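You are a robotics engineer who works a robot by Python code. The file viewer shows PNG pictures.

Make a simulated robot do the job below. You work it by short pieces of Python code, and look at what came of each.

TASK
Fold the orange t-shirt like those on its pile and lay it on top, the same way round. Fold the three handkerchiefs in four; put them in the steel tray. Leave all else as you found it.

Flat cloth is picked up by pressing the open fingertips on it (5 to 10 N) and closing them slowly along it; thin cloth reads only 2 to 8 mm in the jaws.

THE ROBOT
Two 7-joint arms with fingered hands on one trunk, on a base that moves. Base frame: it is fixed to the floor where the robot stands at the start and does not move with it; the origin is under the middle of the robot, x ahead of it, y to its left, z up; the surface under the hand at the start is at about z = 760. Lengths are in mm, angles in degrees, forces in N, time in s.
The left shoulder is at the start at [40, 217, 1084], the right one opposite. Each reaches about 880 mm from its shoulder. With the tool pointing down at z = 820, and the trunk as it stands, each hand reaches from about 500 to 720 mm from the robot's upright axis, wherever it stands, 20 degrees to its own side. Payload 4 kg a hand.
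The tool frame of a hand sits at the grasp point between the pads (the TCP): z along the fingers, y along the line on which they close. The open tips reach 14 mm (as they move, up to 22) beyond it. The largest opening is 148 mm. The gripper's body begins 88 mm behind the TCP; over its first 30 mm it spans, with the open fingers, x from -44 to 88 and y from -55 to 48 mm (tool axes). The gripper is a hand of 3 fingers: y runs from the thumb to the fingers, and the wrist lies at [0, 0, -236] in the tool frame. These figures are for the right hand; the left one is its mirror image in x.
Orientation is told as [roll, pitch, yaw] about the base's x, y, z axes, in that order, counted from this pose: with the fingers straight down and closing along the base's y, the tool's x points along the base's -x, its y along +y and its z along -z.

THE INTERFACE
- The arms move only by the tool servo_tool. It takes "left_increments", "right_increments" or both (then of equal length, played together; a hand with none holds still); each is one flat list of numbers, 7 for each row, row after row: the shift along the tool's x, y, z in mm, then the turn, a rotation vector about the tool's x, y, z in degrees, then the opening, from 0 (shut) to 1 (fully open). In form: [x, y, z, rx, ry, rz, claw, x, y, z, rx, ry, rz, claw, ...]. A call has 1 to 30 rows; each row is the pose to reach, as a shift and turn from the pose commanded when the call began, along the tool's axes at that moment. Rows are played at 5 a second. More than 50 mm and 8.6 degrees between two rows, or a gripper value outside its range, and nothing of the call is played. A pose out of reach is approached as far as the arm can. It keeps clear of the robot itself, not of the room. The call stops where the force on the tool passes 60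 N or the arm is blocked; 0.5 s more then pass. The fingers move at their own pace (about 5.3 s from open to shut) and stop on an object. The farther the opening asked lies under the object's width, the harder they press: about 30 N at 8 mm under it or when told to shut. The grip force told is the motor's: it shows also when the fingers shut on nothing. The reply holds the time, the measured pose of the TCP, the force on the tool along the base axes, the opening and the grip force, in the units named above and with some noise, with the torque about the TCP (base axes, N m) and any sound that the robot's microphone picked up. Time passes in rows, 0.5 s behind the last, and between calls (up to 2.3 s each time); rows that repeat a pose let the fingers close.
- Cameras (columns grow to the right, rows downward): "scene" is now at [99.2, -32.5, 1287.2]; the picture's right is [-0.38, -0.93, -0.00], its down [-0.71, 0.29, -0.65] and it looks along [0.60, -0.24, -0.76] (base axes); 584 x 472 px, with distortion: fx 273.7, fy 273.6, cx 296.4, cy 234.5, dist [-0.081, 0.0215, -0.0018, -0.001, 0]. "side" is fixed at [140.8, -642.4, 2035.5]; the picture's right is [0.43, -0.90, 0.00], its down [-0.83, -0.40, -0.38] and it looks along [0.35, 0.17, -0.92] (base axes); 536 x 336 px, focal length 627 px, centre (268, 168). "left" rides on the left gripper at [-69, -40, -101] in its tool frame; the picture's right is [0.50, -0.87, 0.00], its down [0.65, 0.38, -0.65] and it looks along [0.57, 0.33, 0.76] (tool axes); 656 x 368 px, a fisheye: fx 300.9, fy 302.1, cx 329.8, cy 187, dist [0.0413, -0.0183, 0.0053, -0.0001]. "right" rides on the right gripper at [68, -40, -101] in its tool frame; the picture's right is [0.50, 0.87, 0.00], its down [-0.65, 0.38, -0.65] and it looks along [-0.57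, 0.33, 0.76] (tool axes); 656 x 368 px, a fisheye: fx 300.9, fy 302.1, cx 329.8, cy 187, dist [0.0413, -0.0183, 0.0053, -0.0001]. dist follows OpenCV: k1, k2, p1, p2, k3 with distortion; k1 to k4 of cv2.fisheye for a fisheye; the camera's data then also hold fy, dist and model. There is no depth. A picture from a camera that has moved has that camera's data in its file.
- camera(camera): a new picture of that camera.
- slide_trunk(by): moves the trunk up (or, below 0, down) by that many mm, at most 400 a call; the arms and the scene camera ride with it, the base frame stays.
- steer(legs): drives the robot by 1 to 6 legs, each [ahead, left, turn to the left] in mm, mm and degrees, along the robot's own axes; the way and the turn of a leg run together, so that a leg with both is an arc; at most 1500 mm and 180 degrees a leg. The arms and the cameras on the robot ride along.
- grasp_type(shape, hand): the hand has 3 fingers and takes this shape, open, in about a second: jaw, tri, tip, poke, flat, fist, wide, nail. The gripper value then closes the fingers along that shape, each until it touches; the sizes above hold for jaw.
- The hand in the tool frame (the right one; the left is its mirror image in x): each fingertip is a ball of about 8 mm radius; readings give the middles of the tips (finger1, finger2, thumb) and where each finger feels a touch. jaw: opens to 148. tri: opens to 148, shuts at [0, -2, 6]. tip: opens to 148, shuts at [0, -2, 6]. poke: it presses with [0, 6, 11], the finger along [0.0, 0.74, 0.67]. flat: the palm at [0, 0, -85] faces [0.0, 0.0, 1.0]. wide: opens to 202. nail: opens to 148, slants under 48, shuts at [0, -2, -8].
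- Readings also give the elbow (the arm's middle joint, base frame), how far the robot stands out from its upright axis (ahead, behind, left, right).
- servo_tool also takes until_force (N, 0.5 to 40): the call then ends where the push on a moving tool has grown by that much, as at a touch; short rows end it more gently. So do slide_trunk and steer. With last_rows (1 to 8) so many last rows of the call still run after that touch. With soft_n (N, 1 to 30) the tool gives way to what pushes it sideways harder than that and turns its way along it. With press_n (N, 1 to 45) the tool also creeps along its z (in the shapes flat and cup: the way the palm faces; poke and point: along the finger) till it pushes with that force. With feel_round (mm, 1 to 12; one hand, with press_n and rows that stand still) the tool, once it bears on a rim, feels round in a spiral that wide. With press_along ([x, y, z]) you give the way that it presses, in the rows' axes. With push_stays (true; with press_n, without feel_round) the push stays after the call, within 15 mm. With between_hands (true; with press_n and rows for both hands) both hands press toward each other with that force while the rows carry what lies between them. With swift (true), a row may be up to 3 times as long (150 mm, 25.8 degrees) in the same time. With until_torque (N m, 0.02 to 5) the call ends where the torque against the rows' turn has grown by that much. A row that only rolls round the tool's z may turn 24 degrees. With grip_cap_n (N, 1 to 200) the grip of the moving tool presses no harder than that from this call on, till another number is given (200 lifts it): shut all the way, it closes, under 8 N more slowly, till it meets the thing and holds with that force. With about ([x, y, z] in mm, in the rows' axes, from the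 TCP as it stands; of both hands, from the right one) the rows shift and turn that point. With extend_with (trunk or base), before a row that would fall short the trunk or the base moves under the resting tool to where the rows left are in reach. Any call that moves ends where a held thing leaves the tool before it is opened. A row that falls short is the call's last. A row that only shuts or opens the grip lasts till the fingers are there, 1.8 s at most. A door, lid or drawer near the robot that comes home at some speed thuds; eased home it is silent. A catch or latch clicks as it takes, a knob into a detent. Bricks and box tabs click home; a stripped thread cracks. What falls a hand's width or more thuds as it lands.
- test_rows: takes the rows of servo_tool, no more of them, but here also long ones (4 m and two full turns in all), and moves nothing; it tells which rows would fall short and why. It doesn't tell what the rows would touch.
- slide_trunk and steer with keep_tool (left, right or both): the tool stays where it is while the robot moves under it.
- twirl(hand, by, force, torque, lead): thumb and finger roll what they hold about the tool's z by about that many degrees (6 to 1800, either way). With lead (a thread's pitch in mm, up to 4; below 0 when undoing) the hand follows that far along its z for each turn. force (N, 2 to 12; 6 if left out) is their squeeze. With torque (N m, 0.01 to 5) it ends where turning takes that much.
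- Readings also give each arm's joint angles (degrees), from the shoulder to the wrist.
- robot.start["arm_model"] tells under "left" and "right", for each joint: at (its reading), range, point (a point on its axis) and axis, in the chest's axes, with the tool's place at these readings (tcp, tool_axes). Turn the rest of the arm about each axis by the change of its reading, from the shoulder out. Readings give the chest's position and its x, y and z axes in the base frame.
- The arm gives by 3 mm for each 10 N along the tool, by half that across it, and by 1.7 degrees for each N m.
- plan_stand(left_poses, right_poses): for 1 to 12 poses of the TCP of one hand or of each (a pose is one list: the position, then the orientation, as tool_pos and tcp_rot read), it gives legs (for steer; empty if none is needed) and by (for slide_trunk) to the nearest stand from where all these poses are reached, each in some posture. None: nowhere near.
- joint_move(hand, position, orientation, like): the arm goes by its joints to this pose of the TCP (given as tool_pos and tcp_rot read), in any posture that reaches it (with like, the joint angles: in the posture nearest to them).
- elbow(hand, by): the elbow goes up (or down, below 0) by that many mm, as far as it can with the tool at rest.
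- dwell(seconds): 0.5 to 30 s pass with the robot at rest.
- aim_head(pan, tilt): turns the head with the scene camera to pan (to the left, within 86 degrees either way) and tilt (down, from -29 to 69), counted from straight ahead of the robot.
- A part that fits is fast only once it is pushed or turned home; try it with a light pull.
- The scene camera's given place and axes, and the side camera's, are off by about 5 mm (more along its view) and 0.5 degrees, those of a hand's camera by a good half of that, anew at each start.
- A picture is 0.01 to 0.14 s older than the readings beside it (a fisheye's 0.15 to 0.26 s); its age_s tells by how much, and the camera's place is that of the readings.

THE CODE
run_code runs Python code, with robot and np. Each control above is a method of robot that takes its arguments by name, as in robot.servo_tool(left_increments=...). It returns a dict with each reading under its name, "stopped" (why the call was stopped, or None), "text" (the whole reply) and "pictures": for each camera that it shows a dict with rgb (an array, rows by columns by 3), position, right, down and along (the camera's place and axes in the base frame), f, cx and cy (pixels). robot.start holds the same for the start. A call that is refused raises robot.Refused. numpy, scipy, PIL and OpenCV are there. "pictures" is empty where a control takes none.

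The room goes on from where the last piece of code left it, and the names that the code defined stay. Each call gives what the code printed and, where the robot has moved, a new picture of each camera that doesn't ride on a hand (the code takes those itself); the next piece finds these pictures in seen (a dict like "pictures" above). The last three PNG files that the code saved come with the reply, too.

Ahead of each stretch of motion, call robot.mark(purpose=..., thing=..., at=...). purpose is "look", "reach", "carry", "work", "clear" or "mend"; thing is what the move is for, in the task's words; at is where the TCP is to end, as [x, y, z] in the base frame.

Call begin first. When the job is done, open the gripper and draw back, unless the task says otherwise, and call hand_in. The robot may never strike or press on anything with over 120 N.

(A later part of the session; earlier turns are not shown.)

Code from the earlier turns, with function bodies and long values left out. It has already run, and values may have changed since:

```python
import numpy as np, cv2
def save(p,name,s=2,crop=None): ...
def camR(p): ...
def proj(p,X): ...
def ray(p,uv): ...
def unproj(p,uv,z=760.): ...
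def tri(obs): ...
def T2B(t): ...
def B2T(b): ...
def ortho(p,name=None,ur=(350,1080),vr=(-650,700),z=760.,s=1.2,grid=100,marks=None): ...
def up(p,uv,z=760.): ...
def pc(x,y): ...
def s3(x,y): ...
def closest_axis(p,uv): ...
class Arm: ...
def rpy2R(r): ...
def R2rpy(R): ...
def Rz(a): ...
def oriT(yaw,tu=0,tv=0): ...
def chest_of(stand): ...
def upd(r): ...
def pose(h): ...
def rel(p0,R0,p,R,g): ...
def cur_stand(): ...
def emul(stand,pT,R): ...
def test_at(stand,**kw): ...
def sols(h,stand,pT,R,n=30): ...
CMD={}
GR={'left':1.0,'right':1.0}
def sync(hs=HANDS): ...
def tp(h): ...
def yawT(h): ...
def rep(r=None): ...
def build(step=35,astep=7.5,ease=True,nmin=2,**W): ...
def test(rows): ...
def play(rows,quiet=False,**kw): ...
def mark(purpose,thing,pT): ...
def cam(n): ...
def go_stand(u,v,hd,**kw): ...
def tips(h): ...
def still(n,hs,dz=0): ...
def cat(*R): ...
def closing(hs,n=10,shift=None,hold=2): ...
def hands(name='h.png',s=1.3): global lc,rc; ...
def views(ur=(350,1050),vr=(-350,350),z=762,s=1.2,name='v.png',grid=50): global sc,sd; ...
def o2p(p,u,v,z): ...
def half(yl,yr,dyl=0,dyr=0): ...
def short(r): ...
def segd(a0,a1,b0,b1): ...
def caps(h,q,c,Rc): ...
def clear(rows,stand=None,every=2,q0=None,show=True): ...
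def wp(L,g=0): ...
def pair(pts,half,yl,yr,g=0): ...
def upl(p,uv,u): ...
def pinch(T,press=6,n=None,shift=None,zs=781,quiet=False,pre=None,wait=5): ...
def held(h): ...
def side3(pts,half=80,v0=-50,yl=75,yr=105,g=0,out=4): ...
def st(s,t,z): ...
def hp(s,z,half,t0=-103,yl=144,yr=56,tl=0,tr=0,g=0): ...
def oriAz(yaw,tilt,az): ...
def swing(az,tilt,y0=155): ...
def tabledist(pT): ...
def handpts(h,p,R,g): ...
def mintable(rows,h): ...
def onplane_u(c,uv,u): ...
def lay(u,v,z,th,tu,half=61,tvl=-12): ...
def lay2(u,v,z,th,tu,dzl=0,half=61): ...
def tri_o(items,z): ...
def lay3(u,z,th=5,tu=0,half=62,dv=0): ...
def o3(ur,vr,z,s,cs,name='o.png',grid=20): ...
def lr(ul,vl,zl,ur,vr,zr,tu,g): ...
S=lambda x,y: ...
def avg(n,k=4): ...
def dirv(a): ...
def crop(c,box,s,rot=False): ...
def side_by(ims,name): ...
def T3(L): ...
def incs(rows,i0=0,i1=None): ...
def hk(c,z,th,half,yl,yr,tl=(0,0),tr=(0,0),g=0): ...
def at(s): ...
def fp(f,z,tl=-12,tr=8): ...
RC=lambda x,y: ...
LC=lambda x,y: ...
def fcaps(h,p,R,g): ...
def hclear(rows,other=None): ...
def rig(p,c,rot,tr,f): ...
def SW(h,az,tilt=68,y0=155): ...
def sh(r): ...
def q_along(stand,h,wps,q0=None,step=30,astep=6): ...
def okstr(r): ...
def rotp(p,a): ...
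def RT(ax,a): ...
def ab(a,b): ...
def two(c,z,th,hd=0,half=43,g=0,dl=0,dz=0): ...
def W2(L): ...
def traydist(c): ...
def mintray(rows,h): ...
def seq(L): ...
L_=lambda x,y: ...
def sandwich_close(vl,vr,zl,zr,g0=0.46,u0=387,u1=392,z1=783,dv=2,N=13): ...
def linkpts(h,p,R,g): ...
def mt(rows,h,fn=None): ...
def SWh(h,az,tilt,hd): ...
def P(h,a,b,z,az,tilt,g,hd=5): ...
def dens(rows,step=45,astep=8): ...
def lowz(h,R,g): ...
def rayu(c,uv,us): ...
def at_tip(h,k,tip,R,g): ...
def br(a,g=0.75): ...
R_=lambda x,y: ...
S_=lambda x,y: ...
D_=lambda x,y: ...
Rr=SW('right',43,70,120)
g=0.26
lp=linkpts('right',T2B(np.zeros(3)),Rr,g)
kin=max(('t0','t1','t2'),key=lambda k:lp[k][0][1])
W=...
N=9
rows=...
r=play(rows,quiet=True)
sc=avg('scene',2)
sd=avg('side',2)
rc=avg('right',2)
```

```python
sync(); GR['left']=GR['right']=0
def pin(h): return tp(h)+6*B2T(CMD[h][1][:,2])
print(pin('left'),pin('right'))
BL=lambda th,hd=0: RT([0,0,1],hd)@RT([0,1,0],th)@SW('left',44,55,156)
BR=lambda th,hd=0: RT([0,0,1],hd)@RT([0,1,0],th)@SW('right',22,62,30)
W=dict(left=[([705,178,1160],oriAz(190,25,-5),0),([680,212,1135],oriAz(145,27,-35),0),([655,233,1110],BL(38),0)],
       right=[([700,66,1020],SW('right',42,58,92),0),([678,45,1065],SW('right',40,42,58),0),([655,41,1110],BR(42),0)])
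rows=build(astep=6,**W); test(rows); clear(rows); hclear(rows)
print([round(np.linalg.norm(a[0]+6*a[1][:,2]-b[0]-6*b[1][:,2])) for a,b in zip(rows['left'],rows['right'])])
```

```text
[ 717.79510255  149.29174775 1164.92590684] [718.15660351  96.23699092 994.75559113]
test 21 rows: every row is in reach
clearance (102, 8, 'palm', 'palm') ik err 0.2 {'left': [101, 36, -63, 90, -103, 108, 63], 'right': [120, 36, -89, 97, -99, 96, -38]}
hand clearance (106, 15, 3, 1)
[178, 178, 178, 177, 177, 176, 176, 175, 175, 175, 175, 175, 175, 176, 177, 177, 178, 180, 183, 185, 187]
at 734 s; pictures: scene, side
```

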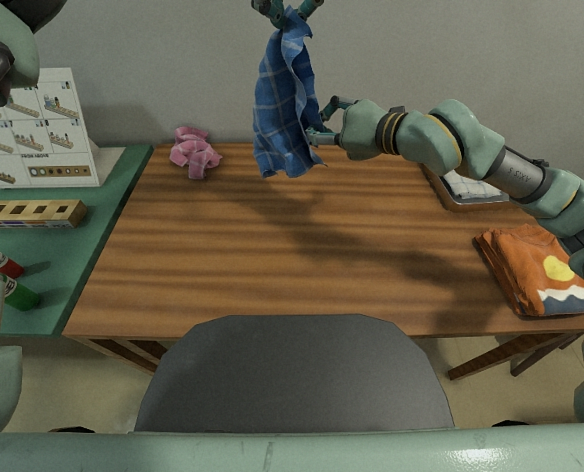

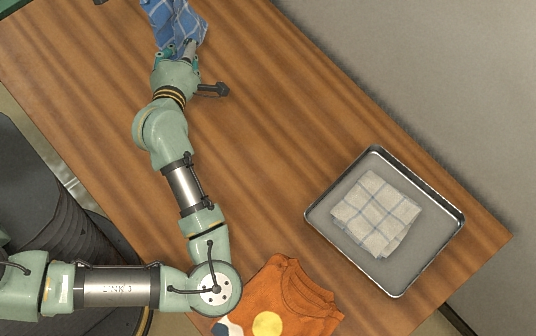

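```python
mark('work','blue handkerchief',[655,233,1110])
r=play(rows,quiet=True); rep(r)
if not r['stopped']:
    mark('carry','blue handkerchief',[553,133,1110])
    r=go_stand(40,40,0); rep(r)
_=avg('scene',4)
sc=avg('scene',3); sd=avg('side',3)
side_by([br(crop(sc,(190,20,400,270),3.6)),br(crop(sd,(20,0,260,220),4.09))],'c1.png')
hands('h.png',1.4)
```

```text
| left joints allow a turn about the tool's z of: [230.0, -110.0]
  | right joints allow a turn about the tool's z of: [240.0, -130.0]
L T [ 654.6  232.5 1109.2] yaw 120.8 zT [ 0.11 -0.57 -0.81] F [-0.3 -0.1 -0.9] w 16.0 gf 30.0 q [100, 36, -62, 91, -104, 108, 64]
R T [ 654.9   41.8 1109.4] yaw 166.2 zT [ 0.3   0.33 -0.9 ] F [-0.3 -2.2 -3.3] w 11.2 gf 29.9 q [119, 36, -87, 98, -101, 97, -37]
t 739.0 stand [ 142.3  140.7   -0.3 1077.2]
L T [ 554.3  135.3 1108.6] yaw 121.2 zT [ 0.11 -0.57 -0.81] F [ 0.  -0.3 -0.8] w 16.0 gf 30.0 q [100, 36, -62, 91, -104, 108, 64]
R T [ 555.2  -55.7 1108.9] yaw 166.4 zT [ 0.29  0.33 -0.9 ] F [-0.9 -2.5 -2.9] w 11.2 gf 30.1 q [119, 36, -87, 98, -101, 97, -37]
t 741.3 stand [  37.9   42.     0.3 1077.2]
L T [ 554.3  135.3 1108.6] yaw 121.2 zT [ 0.11 -0.57 -0.81] F [ 0.  -0.3 -0.8] w 16.0 gf 30.0 q [100, 36, -62, 91, -104, 108, 64]
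R T [ 555.2  -55.7 1108.9] yaw 166.4 zT [ 0.29  0.33 -0.9 ] F [-0.9 -2.5 -2.9] w 11.2 gf 30.1 q [119, 36, -87, 98, -101, 97, -37]
t 741.3 stand [  37.9   42.     0.3 1077.2]
at 745 s; pictures: scene, side, c1.png, h.png
```

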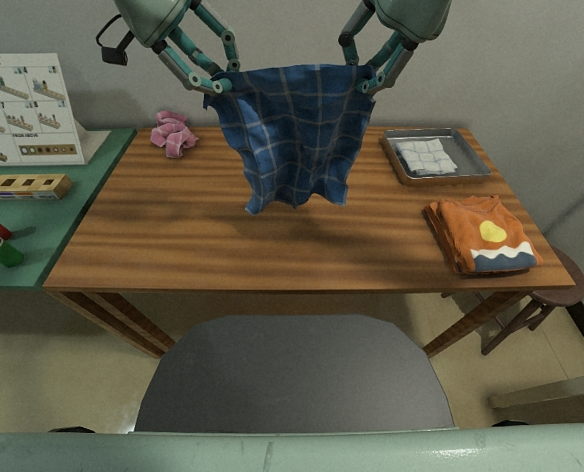

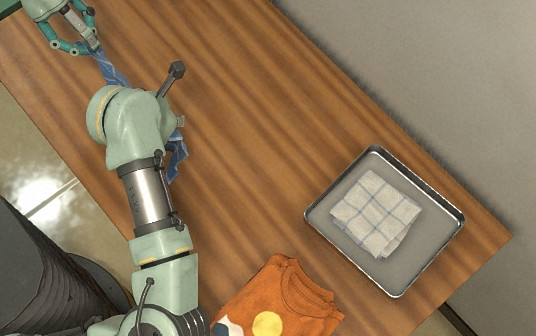

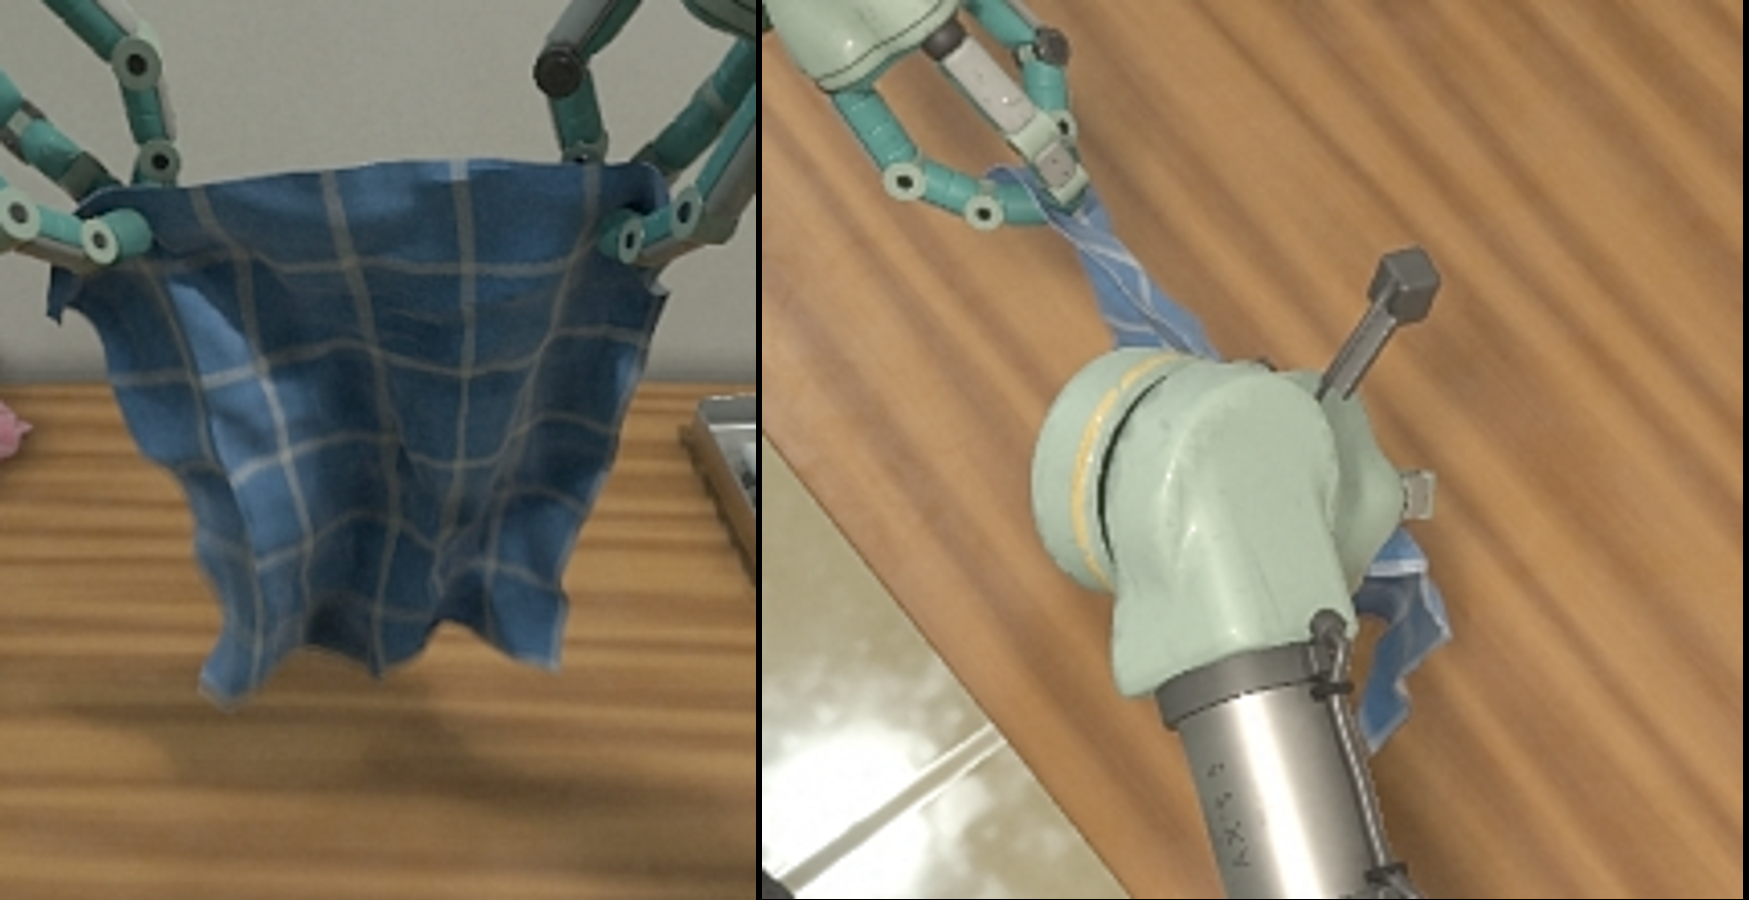

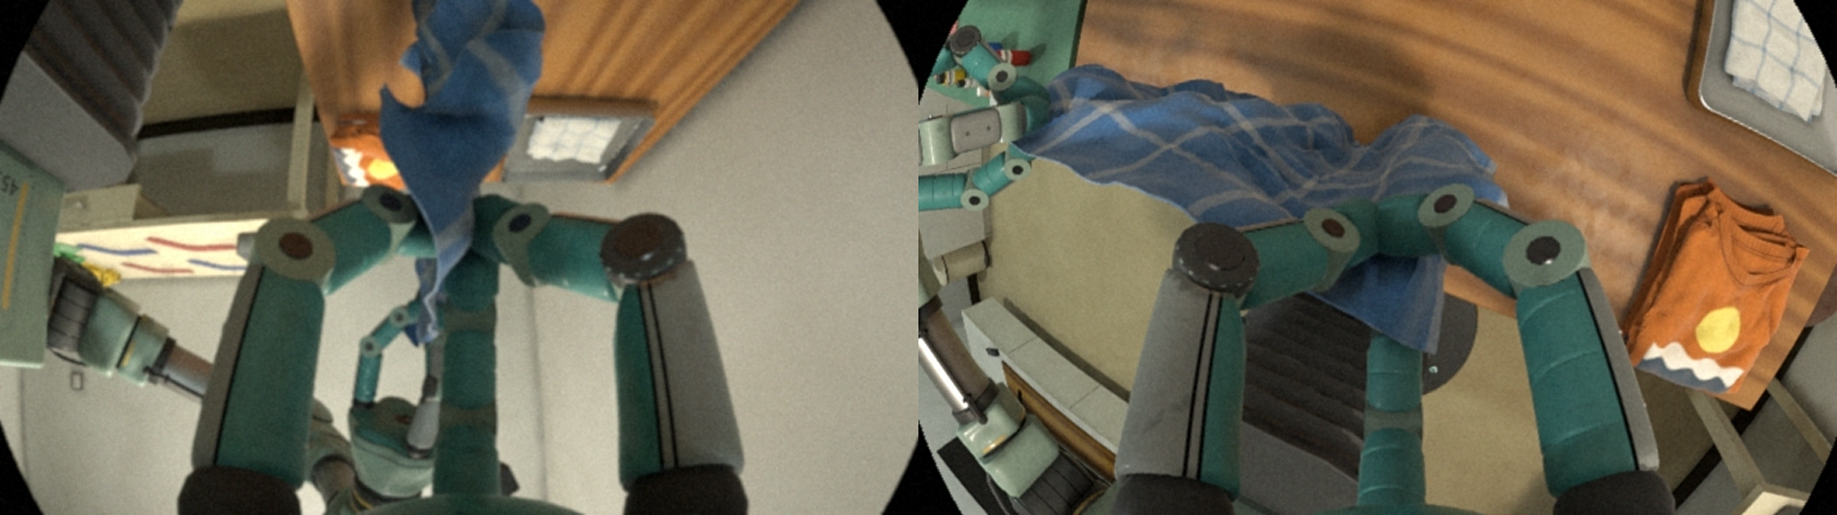

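```python
def two2(c,z,th,hd=0,half=98,g=0,dl=0,dz=0,thr=None):
    n=np.array([-np.sin(np.radians(hd)),np.cos(np.radians(hd))]); f=np.array([n[1],-n[0]]); c=np.array(c,float)
    return (list(c+half*n+dl*f)+[z+dz],BL(th,hd),g),(list(c-half*n-dl*f)+[z-dz],BR(th+4 if thr is None else thr,hd),g)
L=[two2((490,40),1075,48,dz=3),two2((440,40),1025,55,dz=3),two2((475,40),985,55,dz=3),two2((560,40),932,52,dz=2),two2((650,40),890,42,dz=2),two2((712,40),872,30,dz=2)]
rows=build(step=24,**W2(L)); test(rows); clear(rows)
```

```text
test 22 rows: every row is in reach
clearance (125, 0, 'palm', 'palm') ik err 0.2 {'left': [78, 27, -66, 64, -110, 83, 39], 'right': [90, 30, -92, 80, -114, 66, -41]}
at 745 s; pictures: scene, side
```

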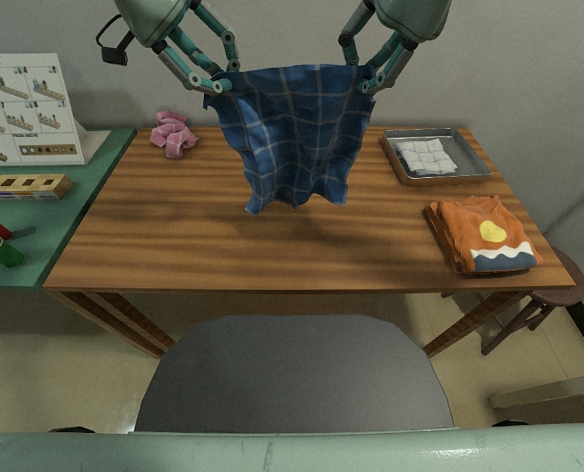

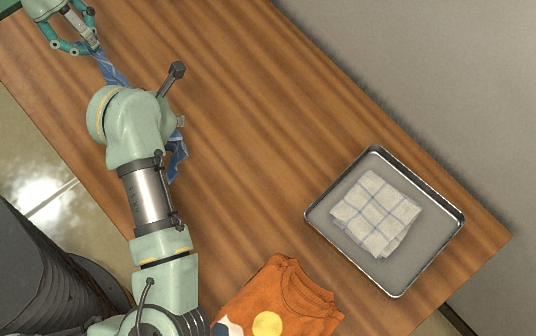

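```python
mark('work','blue handkerchief',L[-1][0][0])
r=play(rows,quiet=True); rep(r)
sc=avg('scene',3); sd=avg('side',3); hands('h.png',1.4)
o3((460,800),(-140,220),765,2.4,[sd,sc],'o.png',20)
```

```text
| left joints allow a turn about the tool's z of: [210.0, -140.0]
  | right joints allow a turn about the tool's z of: [240.0, -130.0]
L T [711.7 137.3 874.2] yaw 119.7 zT [ 0.22 -0.57 -0.79] F [-0.4 -2.3 -0.2] w 15.5 gf 30.1 q [78, 28, -67, 66, -109, 82, 40]
R T [711.7 -58.  870.2] yaw 170.1 zT [ 0.42  0.33 -0.85] F [-0.9 -1.5 -3.4] w 10.9 gf 30.0 q [91, 30, -92, 81, -116, 67, -40]
t 750.0 stand [  37.9   42.1    0.3 1077.2]
at 750 s; pictures: scene, side, h.png, o.png
```

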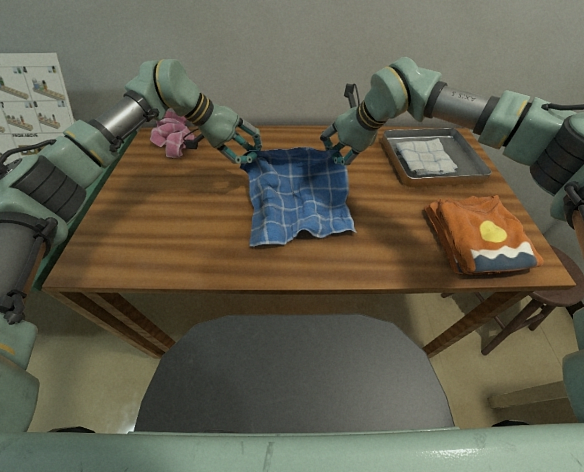

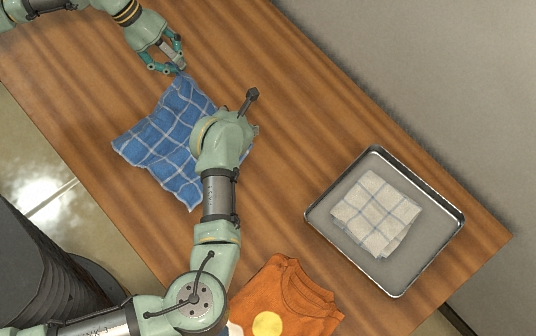

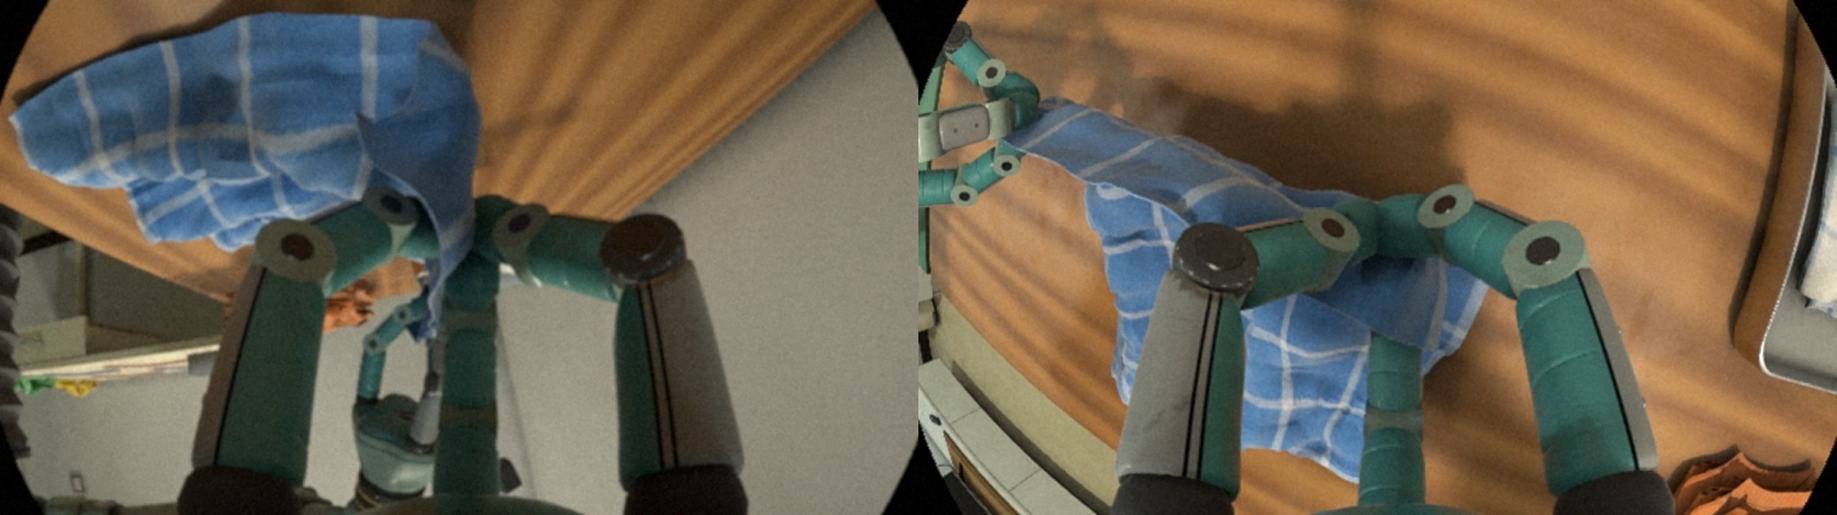

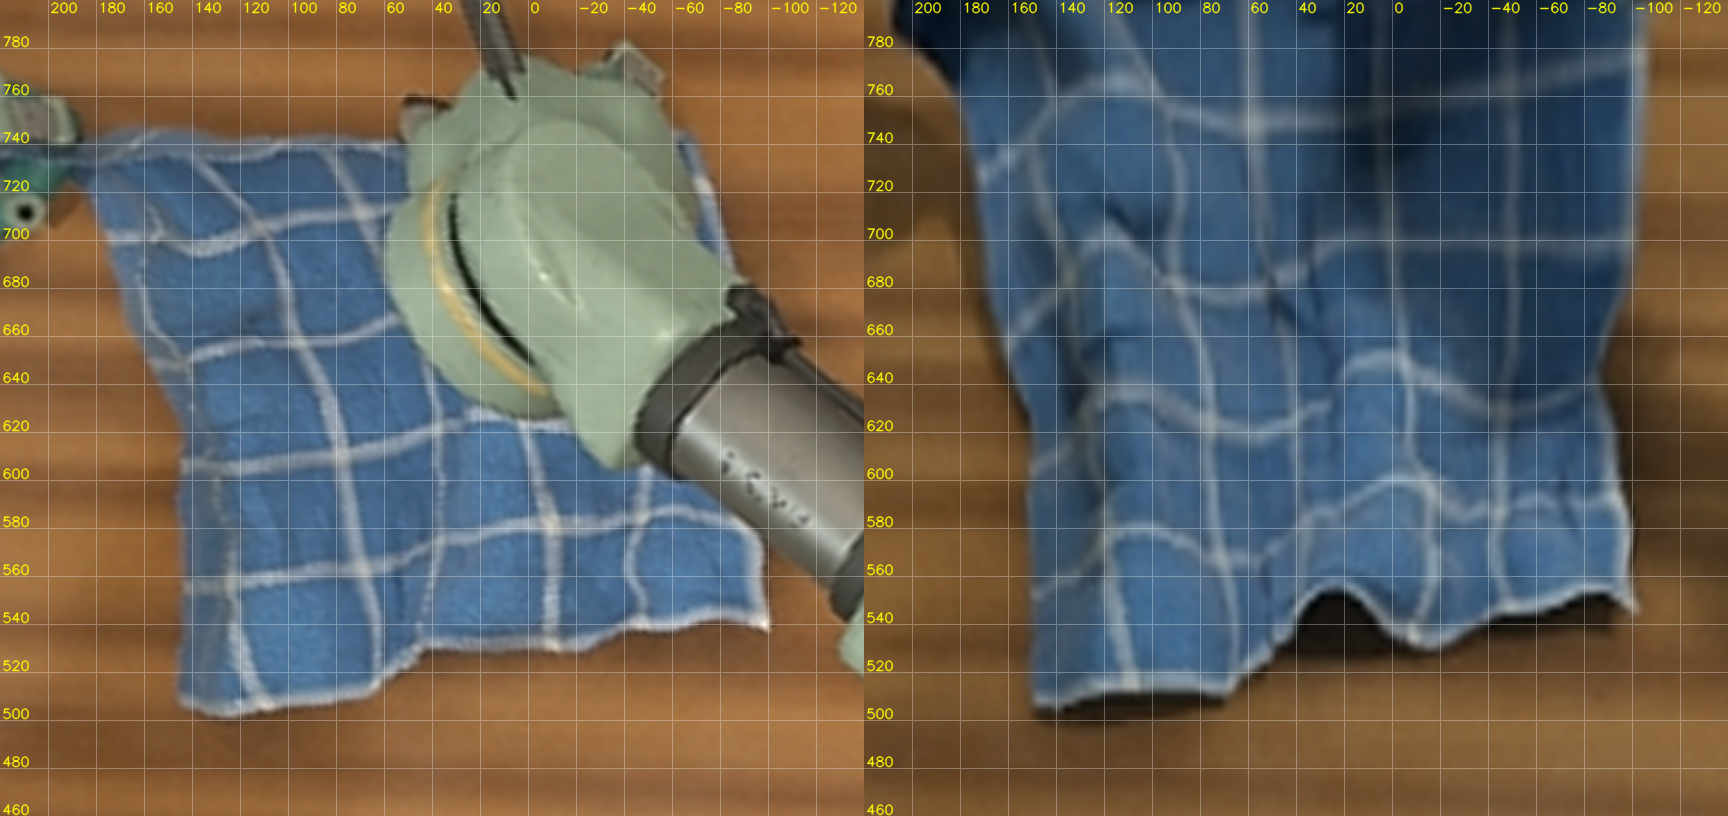

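```python
L=[two2((672,32),884,22,4,dz=1,dl=-1,half=97),two2((618,25),868,15,6,dl=-2,half=97),two2((572,21),830,12,7,dl=-3,half=97)]
rows=build(step=17,**W2(L)); test(rows); clear(rows)
Lf=two2((535,18),795,10,7,dl=-3,half=97); print(okstr(test_at(cur_stand(),left=[L[2][0][:2],Lf[0][:2]],right=[L[2][1][:2],Lf[1][:2]])))
r=play(rows,quiet=True); rep(r)
sc=avg('scene',3); sd=avg('side',3); hands('h.png',1.4)
o3((440,740),(-140,220),768,2.4,[sd,sc],'o.png',20)
```

```text
test 13 rows: every row is in reach
clearance (127, 12, 'palm', 'palm') ik err 0.3 {'left': [61, 44, -70, 124, -152, 71, 93], 'right': [79, 49, -94, 122, -156, 59, -12]}
right hand would fall short: row 2 (row 2: joint 5 at its end (1 is at the shoulder); short by 21.0 mm and 1.0
  | left joints allow a turn about the tool's z of: [320.0, -110.0]
  | right joints allow a turn about the tool's z of: [220.0, -190.0]
L T [557.  116.2 829.9] yaw 127.0 zT [ 0.52 -0.51 -0.68] F [ 0.9 -1.7  1. ] w 15.4 gf 30.1 q [60, 44, -68, 124, -152, 72, 91]
R T [586.5 -75.5 830.3] yaw -174.1 zT [ 0.61  0.41 -0.68] F [ 0.1 -3.3 -3.9] w 10.7 gf 29.7 q [79, 49, -93, 123, -157, 61, -12]
t 753.2 stand [  37.9   42.1    0.3 1076.6]
at 756 s; pictures: scene, side, h.png, o.png
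```

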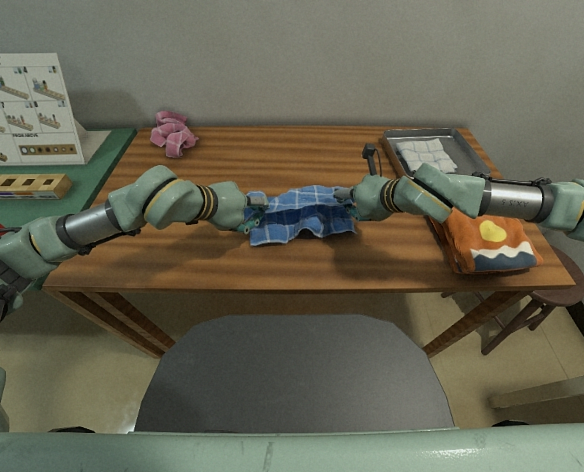

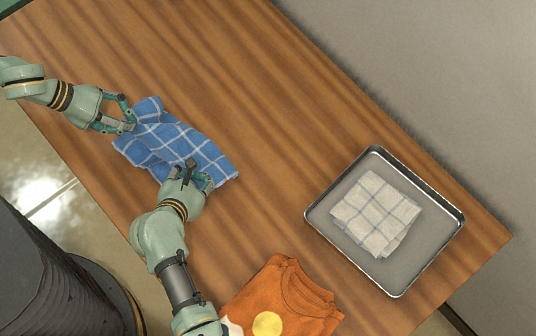

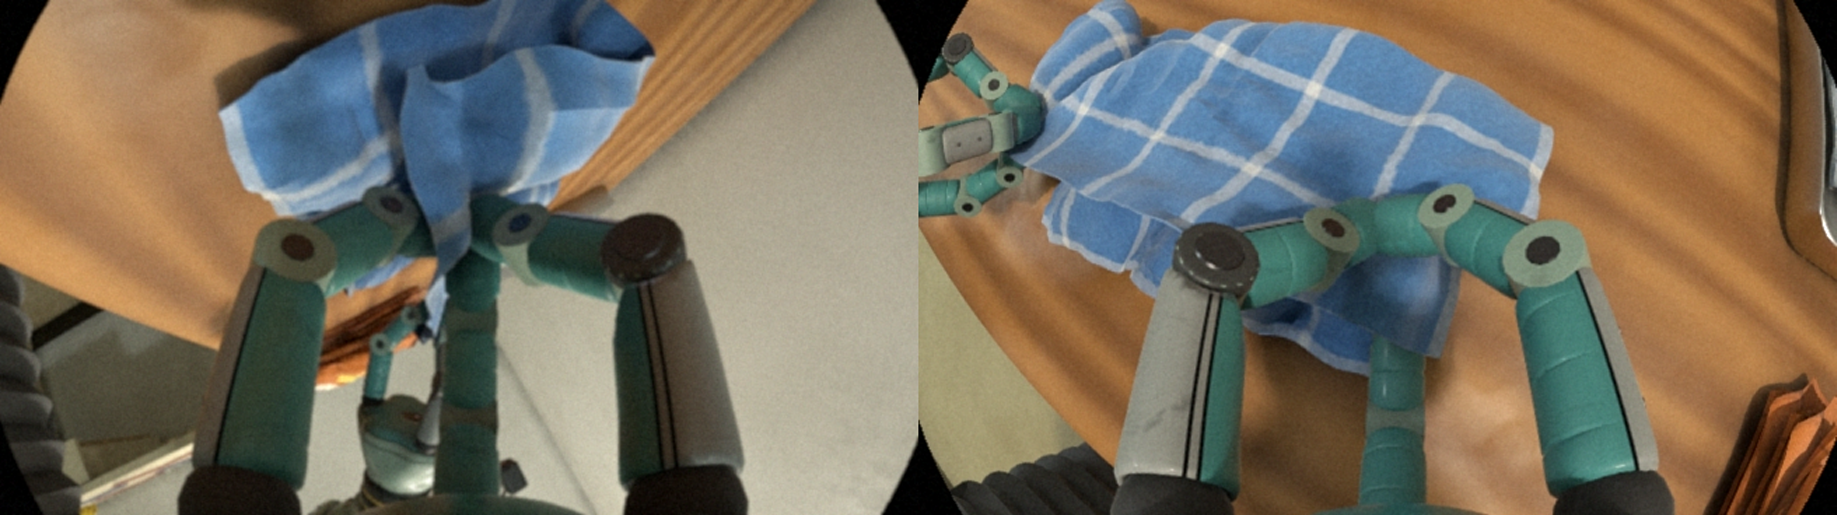

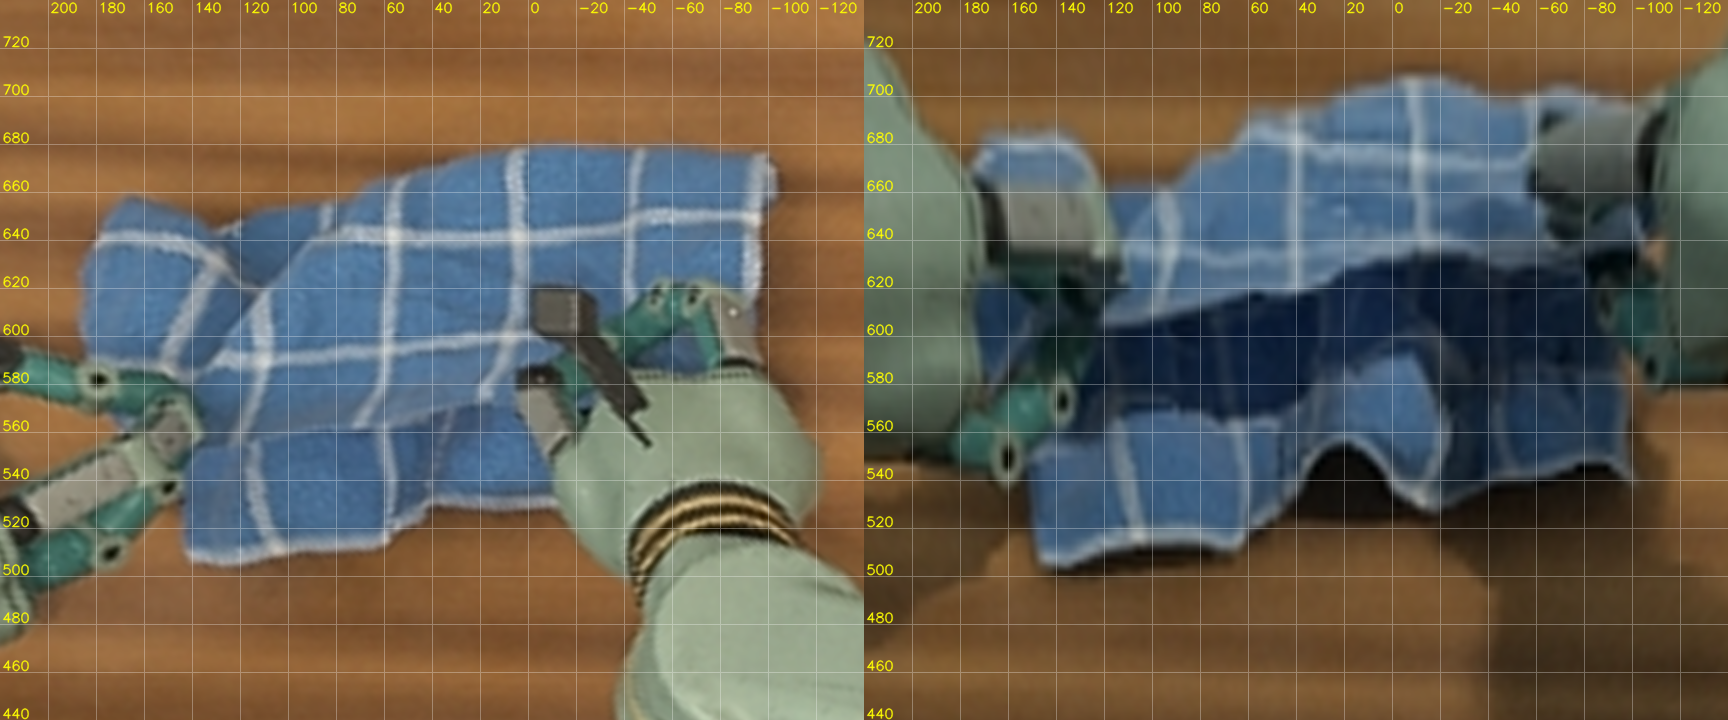

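```python
RLf,RRf=SW('left',40,45,156),SW('right',44,46,30)
W=dict(left=[([530,120,814],RLf,0),([514,113,793],RLf,0)],right=[([566,-72,812],RRf,0),([551,-78,793],RRf,0)])
rows=build(step=12,**W); test(rows); clear(rows); print(mt(rows,'left',lambda c:c[2]-760),mt(rows,'right',lambda c:c[2]-760))
r=play(rows,quiet=True); rep(r)
sc=avg('scene',3); sd=avg('side',3); hands('h.png',1.4)
o3((440,740),(-140,220),768,2.4,[sd,sc],'o.png',20)
```

```text
test 7 rows: left hand would fall short: row 6, 7 (row 6: joint 5 at its end (1 is at the shoulder); short by 7.0 mm and 0.0 degrees; another posture of the arm reaches the last pose; with extend_with the robot looks for a place from which the rows are in reach)
clearance (127, 0, 'palm', 'palm') ik err 7.2 {'left': [65, 45, -84, 130, -163, 71, 97], 'right': [78, 52, -99, 122, -151, 47, -26]}
t1:51 t1:47 t1:41 t1:34 t1:26 t1:19 t1:15 t2:50 t2:45 t2:39 t2:32 t2:24 t2:18 t2:15
DEV 9.97903637052694
  | left hand out of reach, approached as far as the arm can: row 6 (row 6: joint 5 at its end (1 is at the shoulder); short by 7.0 mm and 0.0 degrees)
  | left joints allow a turn about the tool's z of: [270.0, -90.0]
  | right joints allow a turn about the tool's z of: [260.0, -170.0]
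L T [518.7 115.7 801.4] yaw 122.3 zT [ 0.54 -0.45 -0.71] F [ 1.4 -4.5  0.7] w 15.4 gf 30.7 q [66, 46, -84, 132, -164, 73, 98]
R T [551.9 -76.3 796.1] yaw -157.6 zT [ 0.52  0.5  -0.69] F [-1.3 -0.5 -3.4] w 10.6 gf 30.2 q [78, 52, -98, 123, -151, 48, -26]
t 757.7 stand [  37.9   42.1    0.3 1076.3]
at 758 s; pictures: scene, side, h.png, o.png
```

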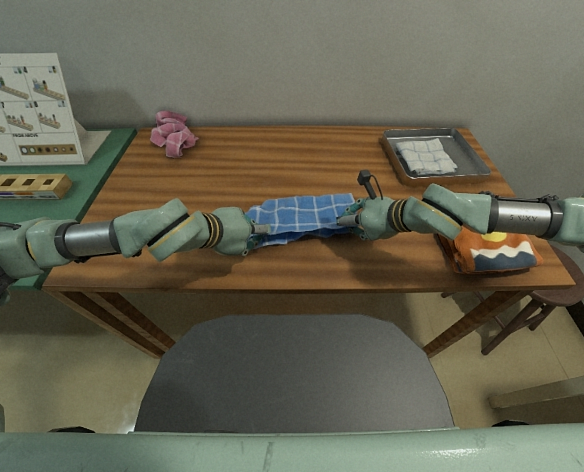

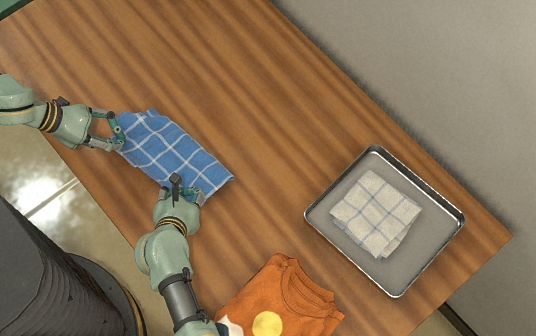

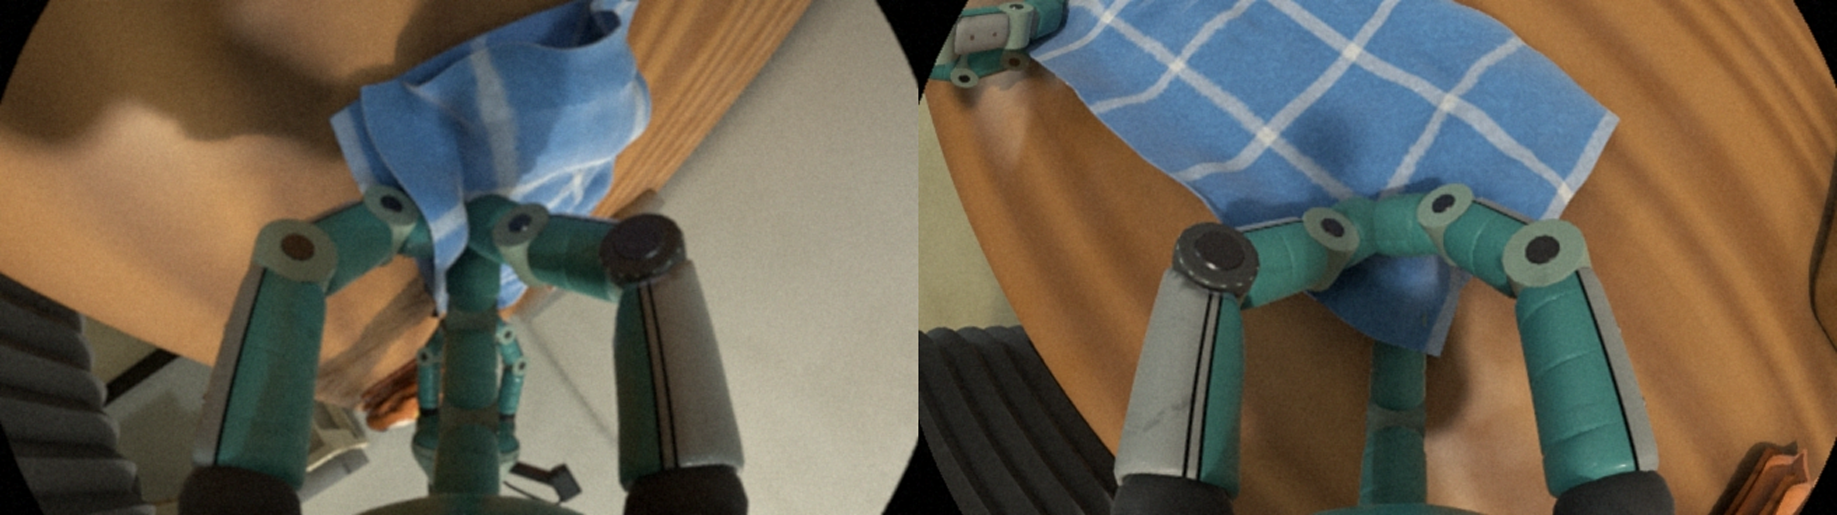

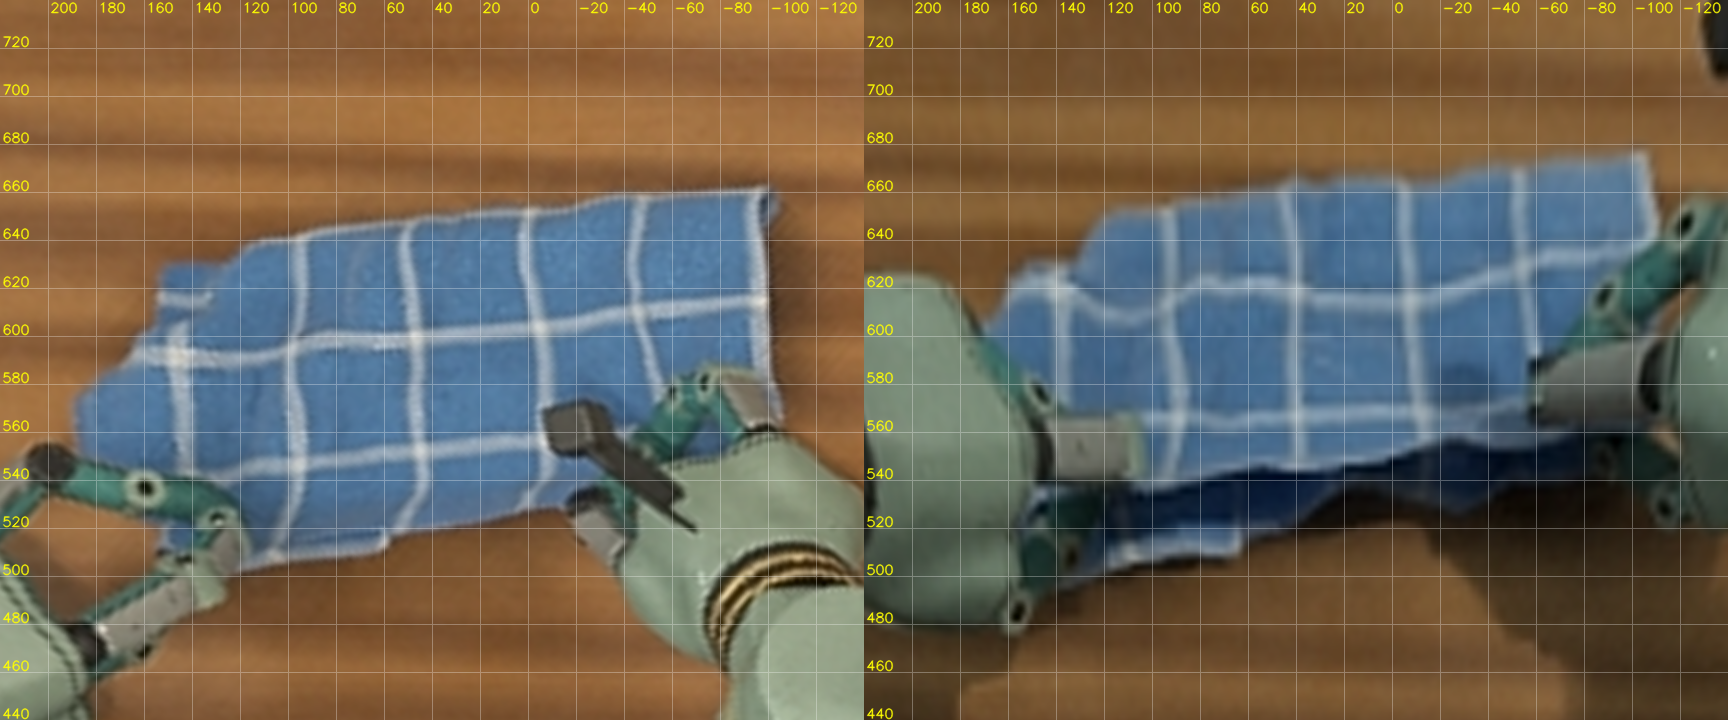

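```python
sync(); GR['left']=GR['right']=0
def Q(h,p,az,tilt,y0,g): return (T2B(np.array(p,float)),SW(h,az,tilt,y0),g)
Ls=[Q('left',(514,113,796),47,43,156,0),Q('left',(512,113,793),52,41,156,0.06),Q('left',(510,115,793),55,39,156,0.14),Q('left',(505,121,794),57,37,156,0.2),Q('left',(497,132,796),58,35,156,0.24),Q('left',(489,142,801),58,33,156,0.27),Q('left',(484,148,815),58,30,156,0.3),Q('left',(488,148,835),58,25,156,0.33)]
Rs=[Q('right',(550,-77,794),45,45,30,0),Q('right',(549,-78,793),47,43,30,0.06),Q('right',(547,-79,793),48,41,30,0.14),Q('right',(541,-83,794),49,38,30,0.2),Q('right',(532,-89,796),50,36,30,0.24),Q('right',(524,-95,801),50,33,30,0.27),Q('right',(519,-98,815),50,30,30,0.3),Q('right',(524,-96,835),50,25,30,0.33)]
rows=dens({'left':Ls,'right':Rs}); test(rows); print(mt(rows,'left',lambda c:c[2]-760),'|',mt(rows,'right',lambda c:c[2]-760))
```

```text
test 8 rows: every row is in reach
t1:18 t1:12 t1:9 t1:8 t1:8 t1:13 t1:27 t1:48 | t2:16 t2:12 t2:8 t2:7 t2:8 t2:13 t2:27 t2:48
at 758 s; pictures: scene, side
```

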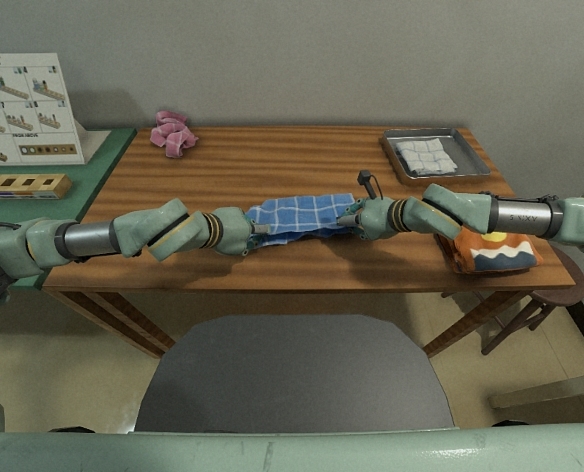

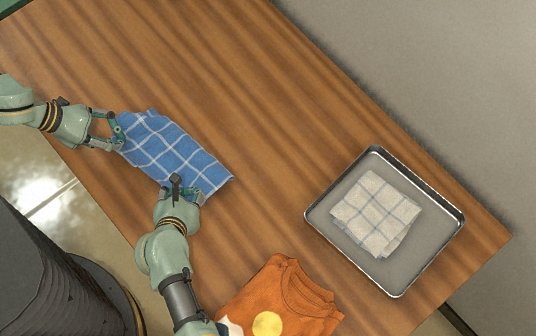

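```python
mark('clear','blue handkerchief',[488,148,835])
r=play(rows,quiet=True); rep(r)
sc=avg('scene',3); sd=avg('side',3); hands('h.png',1.4)
o3((460,700),(-130,210),772,1.9,[sd,sc,rc],'o.png',20)
```

```text
| left joints allow a turn about the tool's z of: [270.0, -140.0]
  | right joints allow a turn about the tool's z of: [270.0, -140.0]
L T [488.3 148.8 835.4] yaw 100.1 zT [ 0.23 -0.36 -0.9 ] F [-0.7  0.1  0.3] w 46.8 gf 0.1 q [86, 47, -90, 126, -126, 77, 68]
R T [525.  -96.7 834.8] yaw -157.9 zT [ 0.27  0.32 -0.91] F [-0.7 -2.5 -3. ] w 48.5 gf 0.1 q [100, 47, -109, 120, -119, 63, -50]
t 759.9 stand [  37.9   42.1    0.3 1077.5]
at 760 s; pictures: scene, side, h.png, o.png
```

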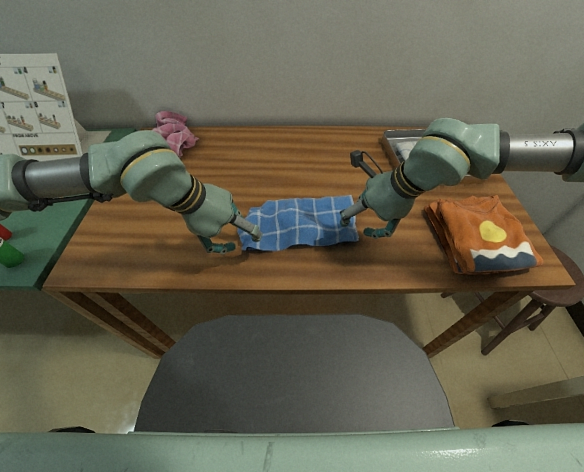

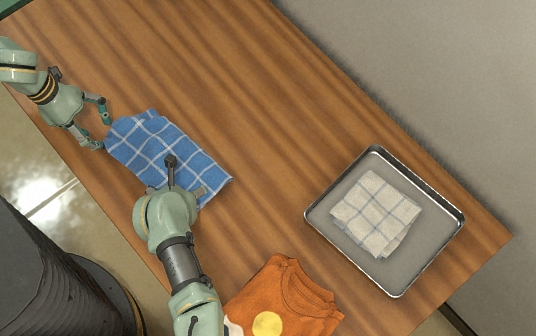

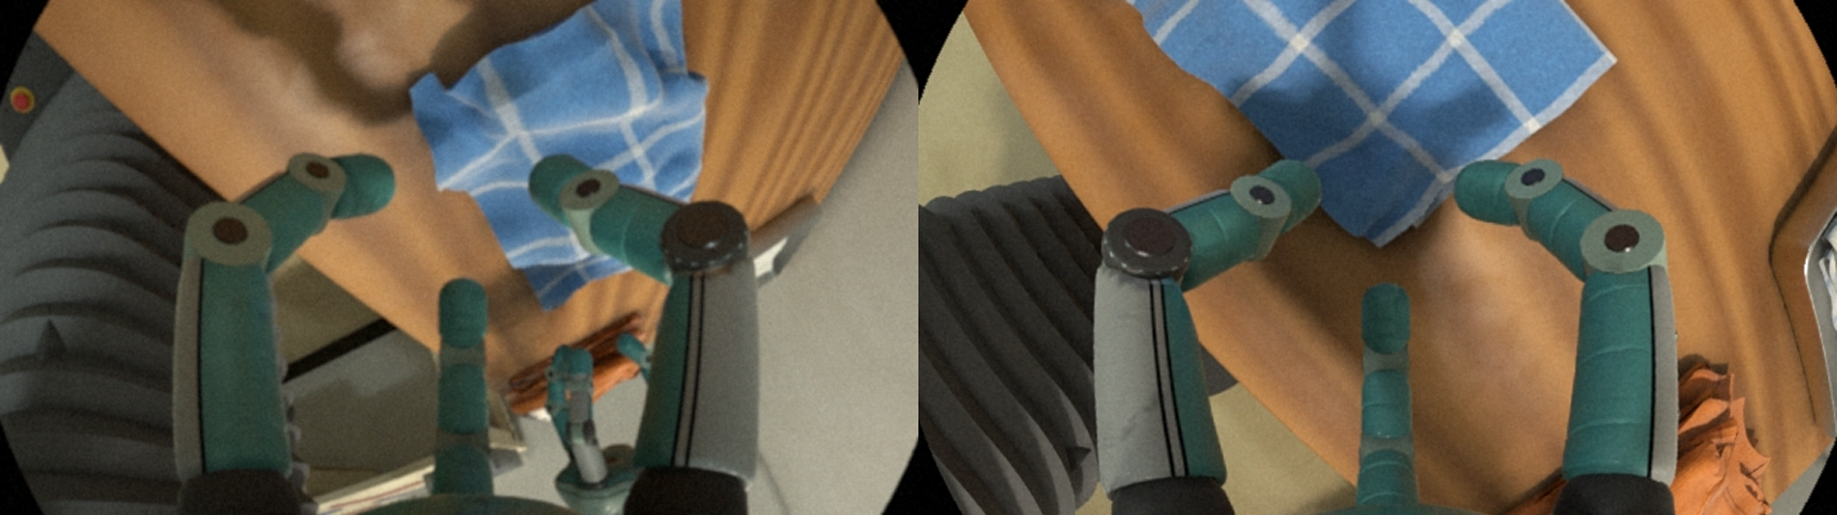

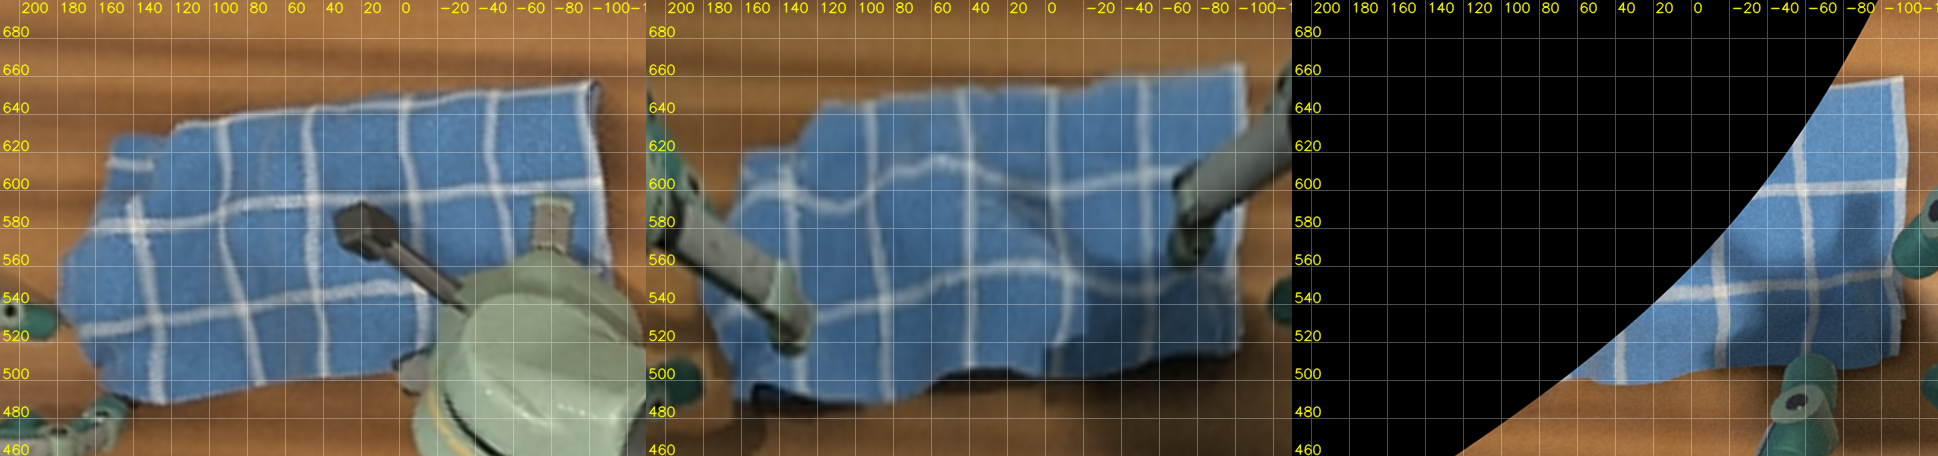

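```python
def turn_rows(PL,PR,yl,yr,gl,gr,rot,mid1,N=22,wait=5,z=783):
    PL,PR=np.array(PL,float),np.array(PR,float); m0=(PL+PR)/2; out={'left':[],'right':[]}
    fs=[0]*wait+[0.5-0.5*np.cos(np.pi*(i+1)/N) for i in range(N)]
    for f in fs:
        a=np.radians(rot*f); M=np.array([[np.cos(a),-np.sin(a)],[np.sin(a),np.cos(a)]]); m=m0+(np.array(mid1)-m0)*f
        for h,P_,y,g in (('left',PL,yl,gl),('right',PR,yr,gr)):
            out[h].append((T2B(np.array(list(m+M@(P_-m0))+[z])),oriT(y+rot*f),g))
    return out
W=dict(left=[([545,125,840],oriAz(135,8,-58),0.4),([566,115,812],oriT(150),0.4),([566,115,785],oriT(150),0.4)],right=[([570,-50,840],oriAz(190,8,50),0.38),([586,-32,812],oriT(184),0.38),([586,-32,785],oriT(184),0.38)])
rowsA=build(step=20,**W)
rowsB=turn_rows((566,115),(586,-32),150,184,0.4,0.38,-94,(515,5),z=781)
print(B2T(rowsB['left'][-1][0]),B2T(rowsB['right'][-1][0]))
allr=cat(rowsA,{h:rowsB[h][5::2] for h in rowsB}); test(allr); clear(allr); hclear(allr)
```

```text
[589.01852243   9.84853968 781.        ] [440.98147757   0.15146032 781.        ]
test 23 rows: every row is in reach
clearance (12, 20, 'wrist', 'wrist') ik err 0.4 {'left': [91, 2, -105, 67, -111, 92, 4], 'right': [91, 20, -104, 114, -122, 92, 66]}
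hand clearance (14, 9, 3, 1)
at 760 s; pictures: scene, side
```

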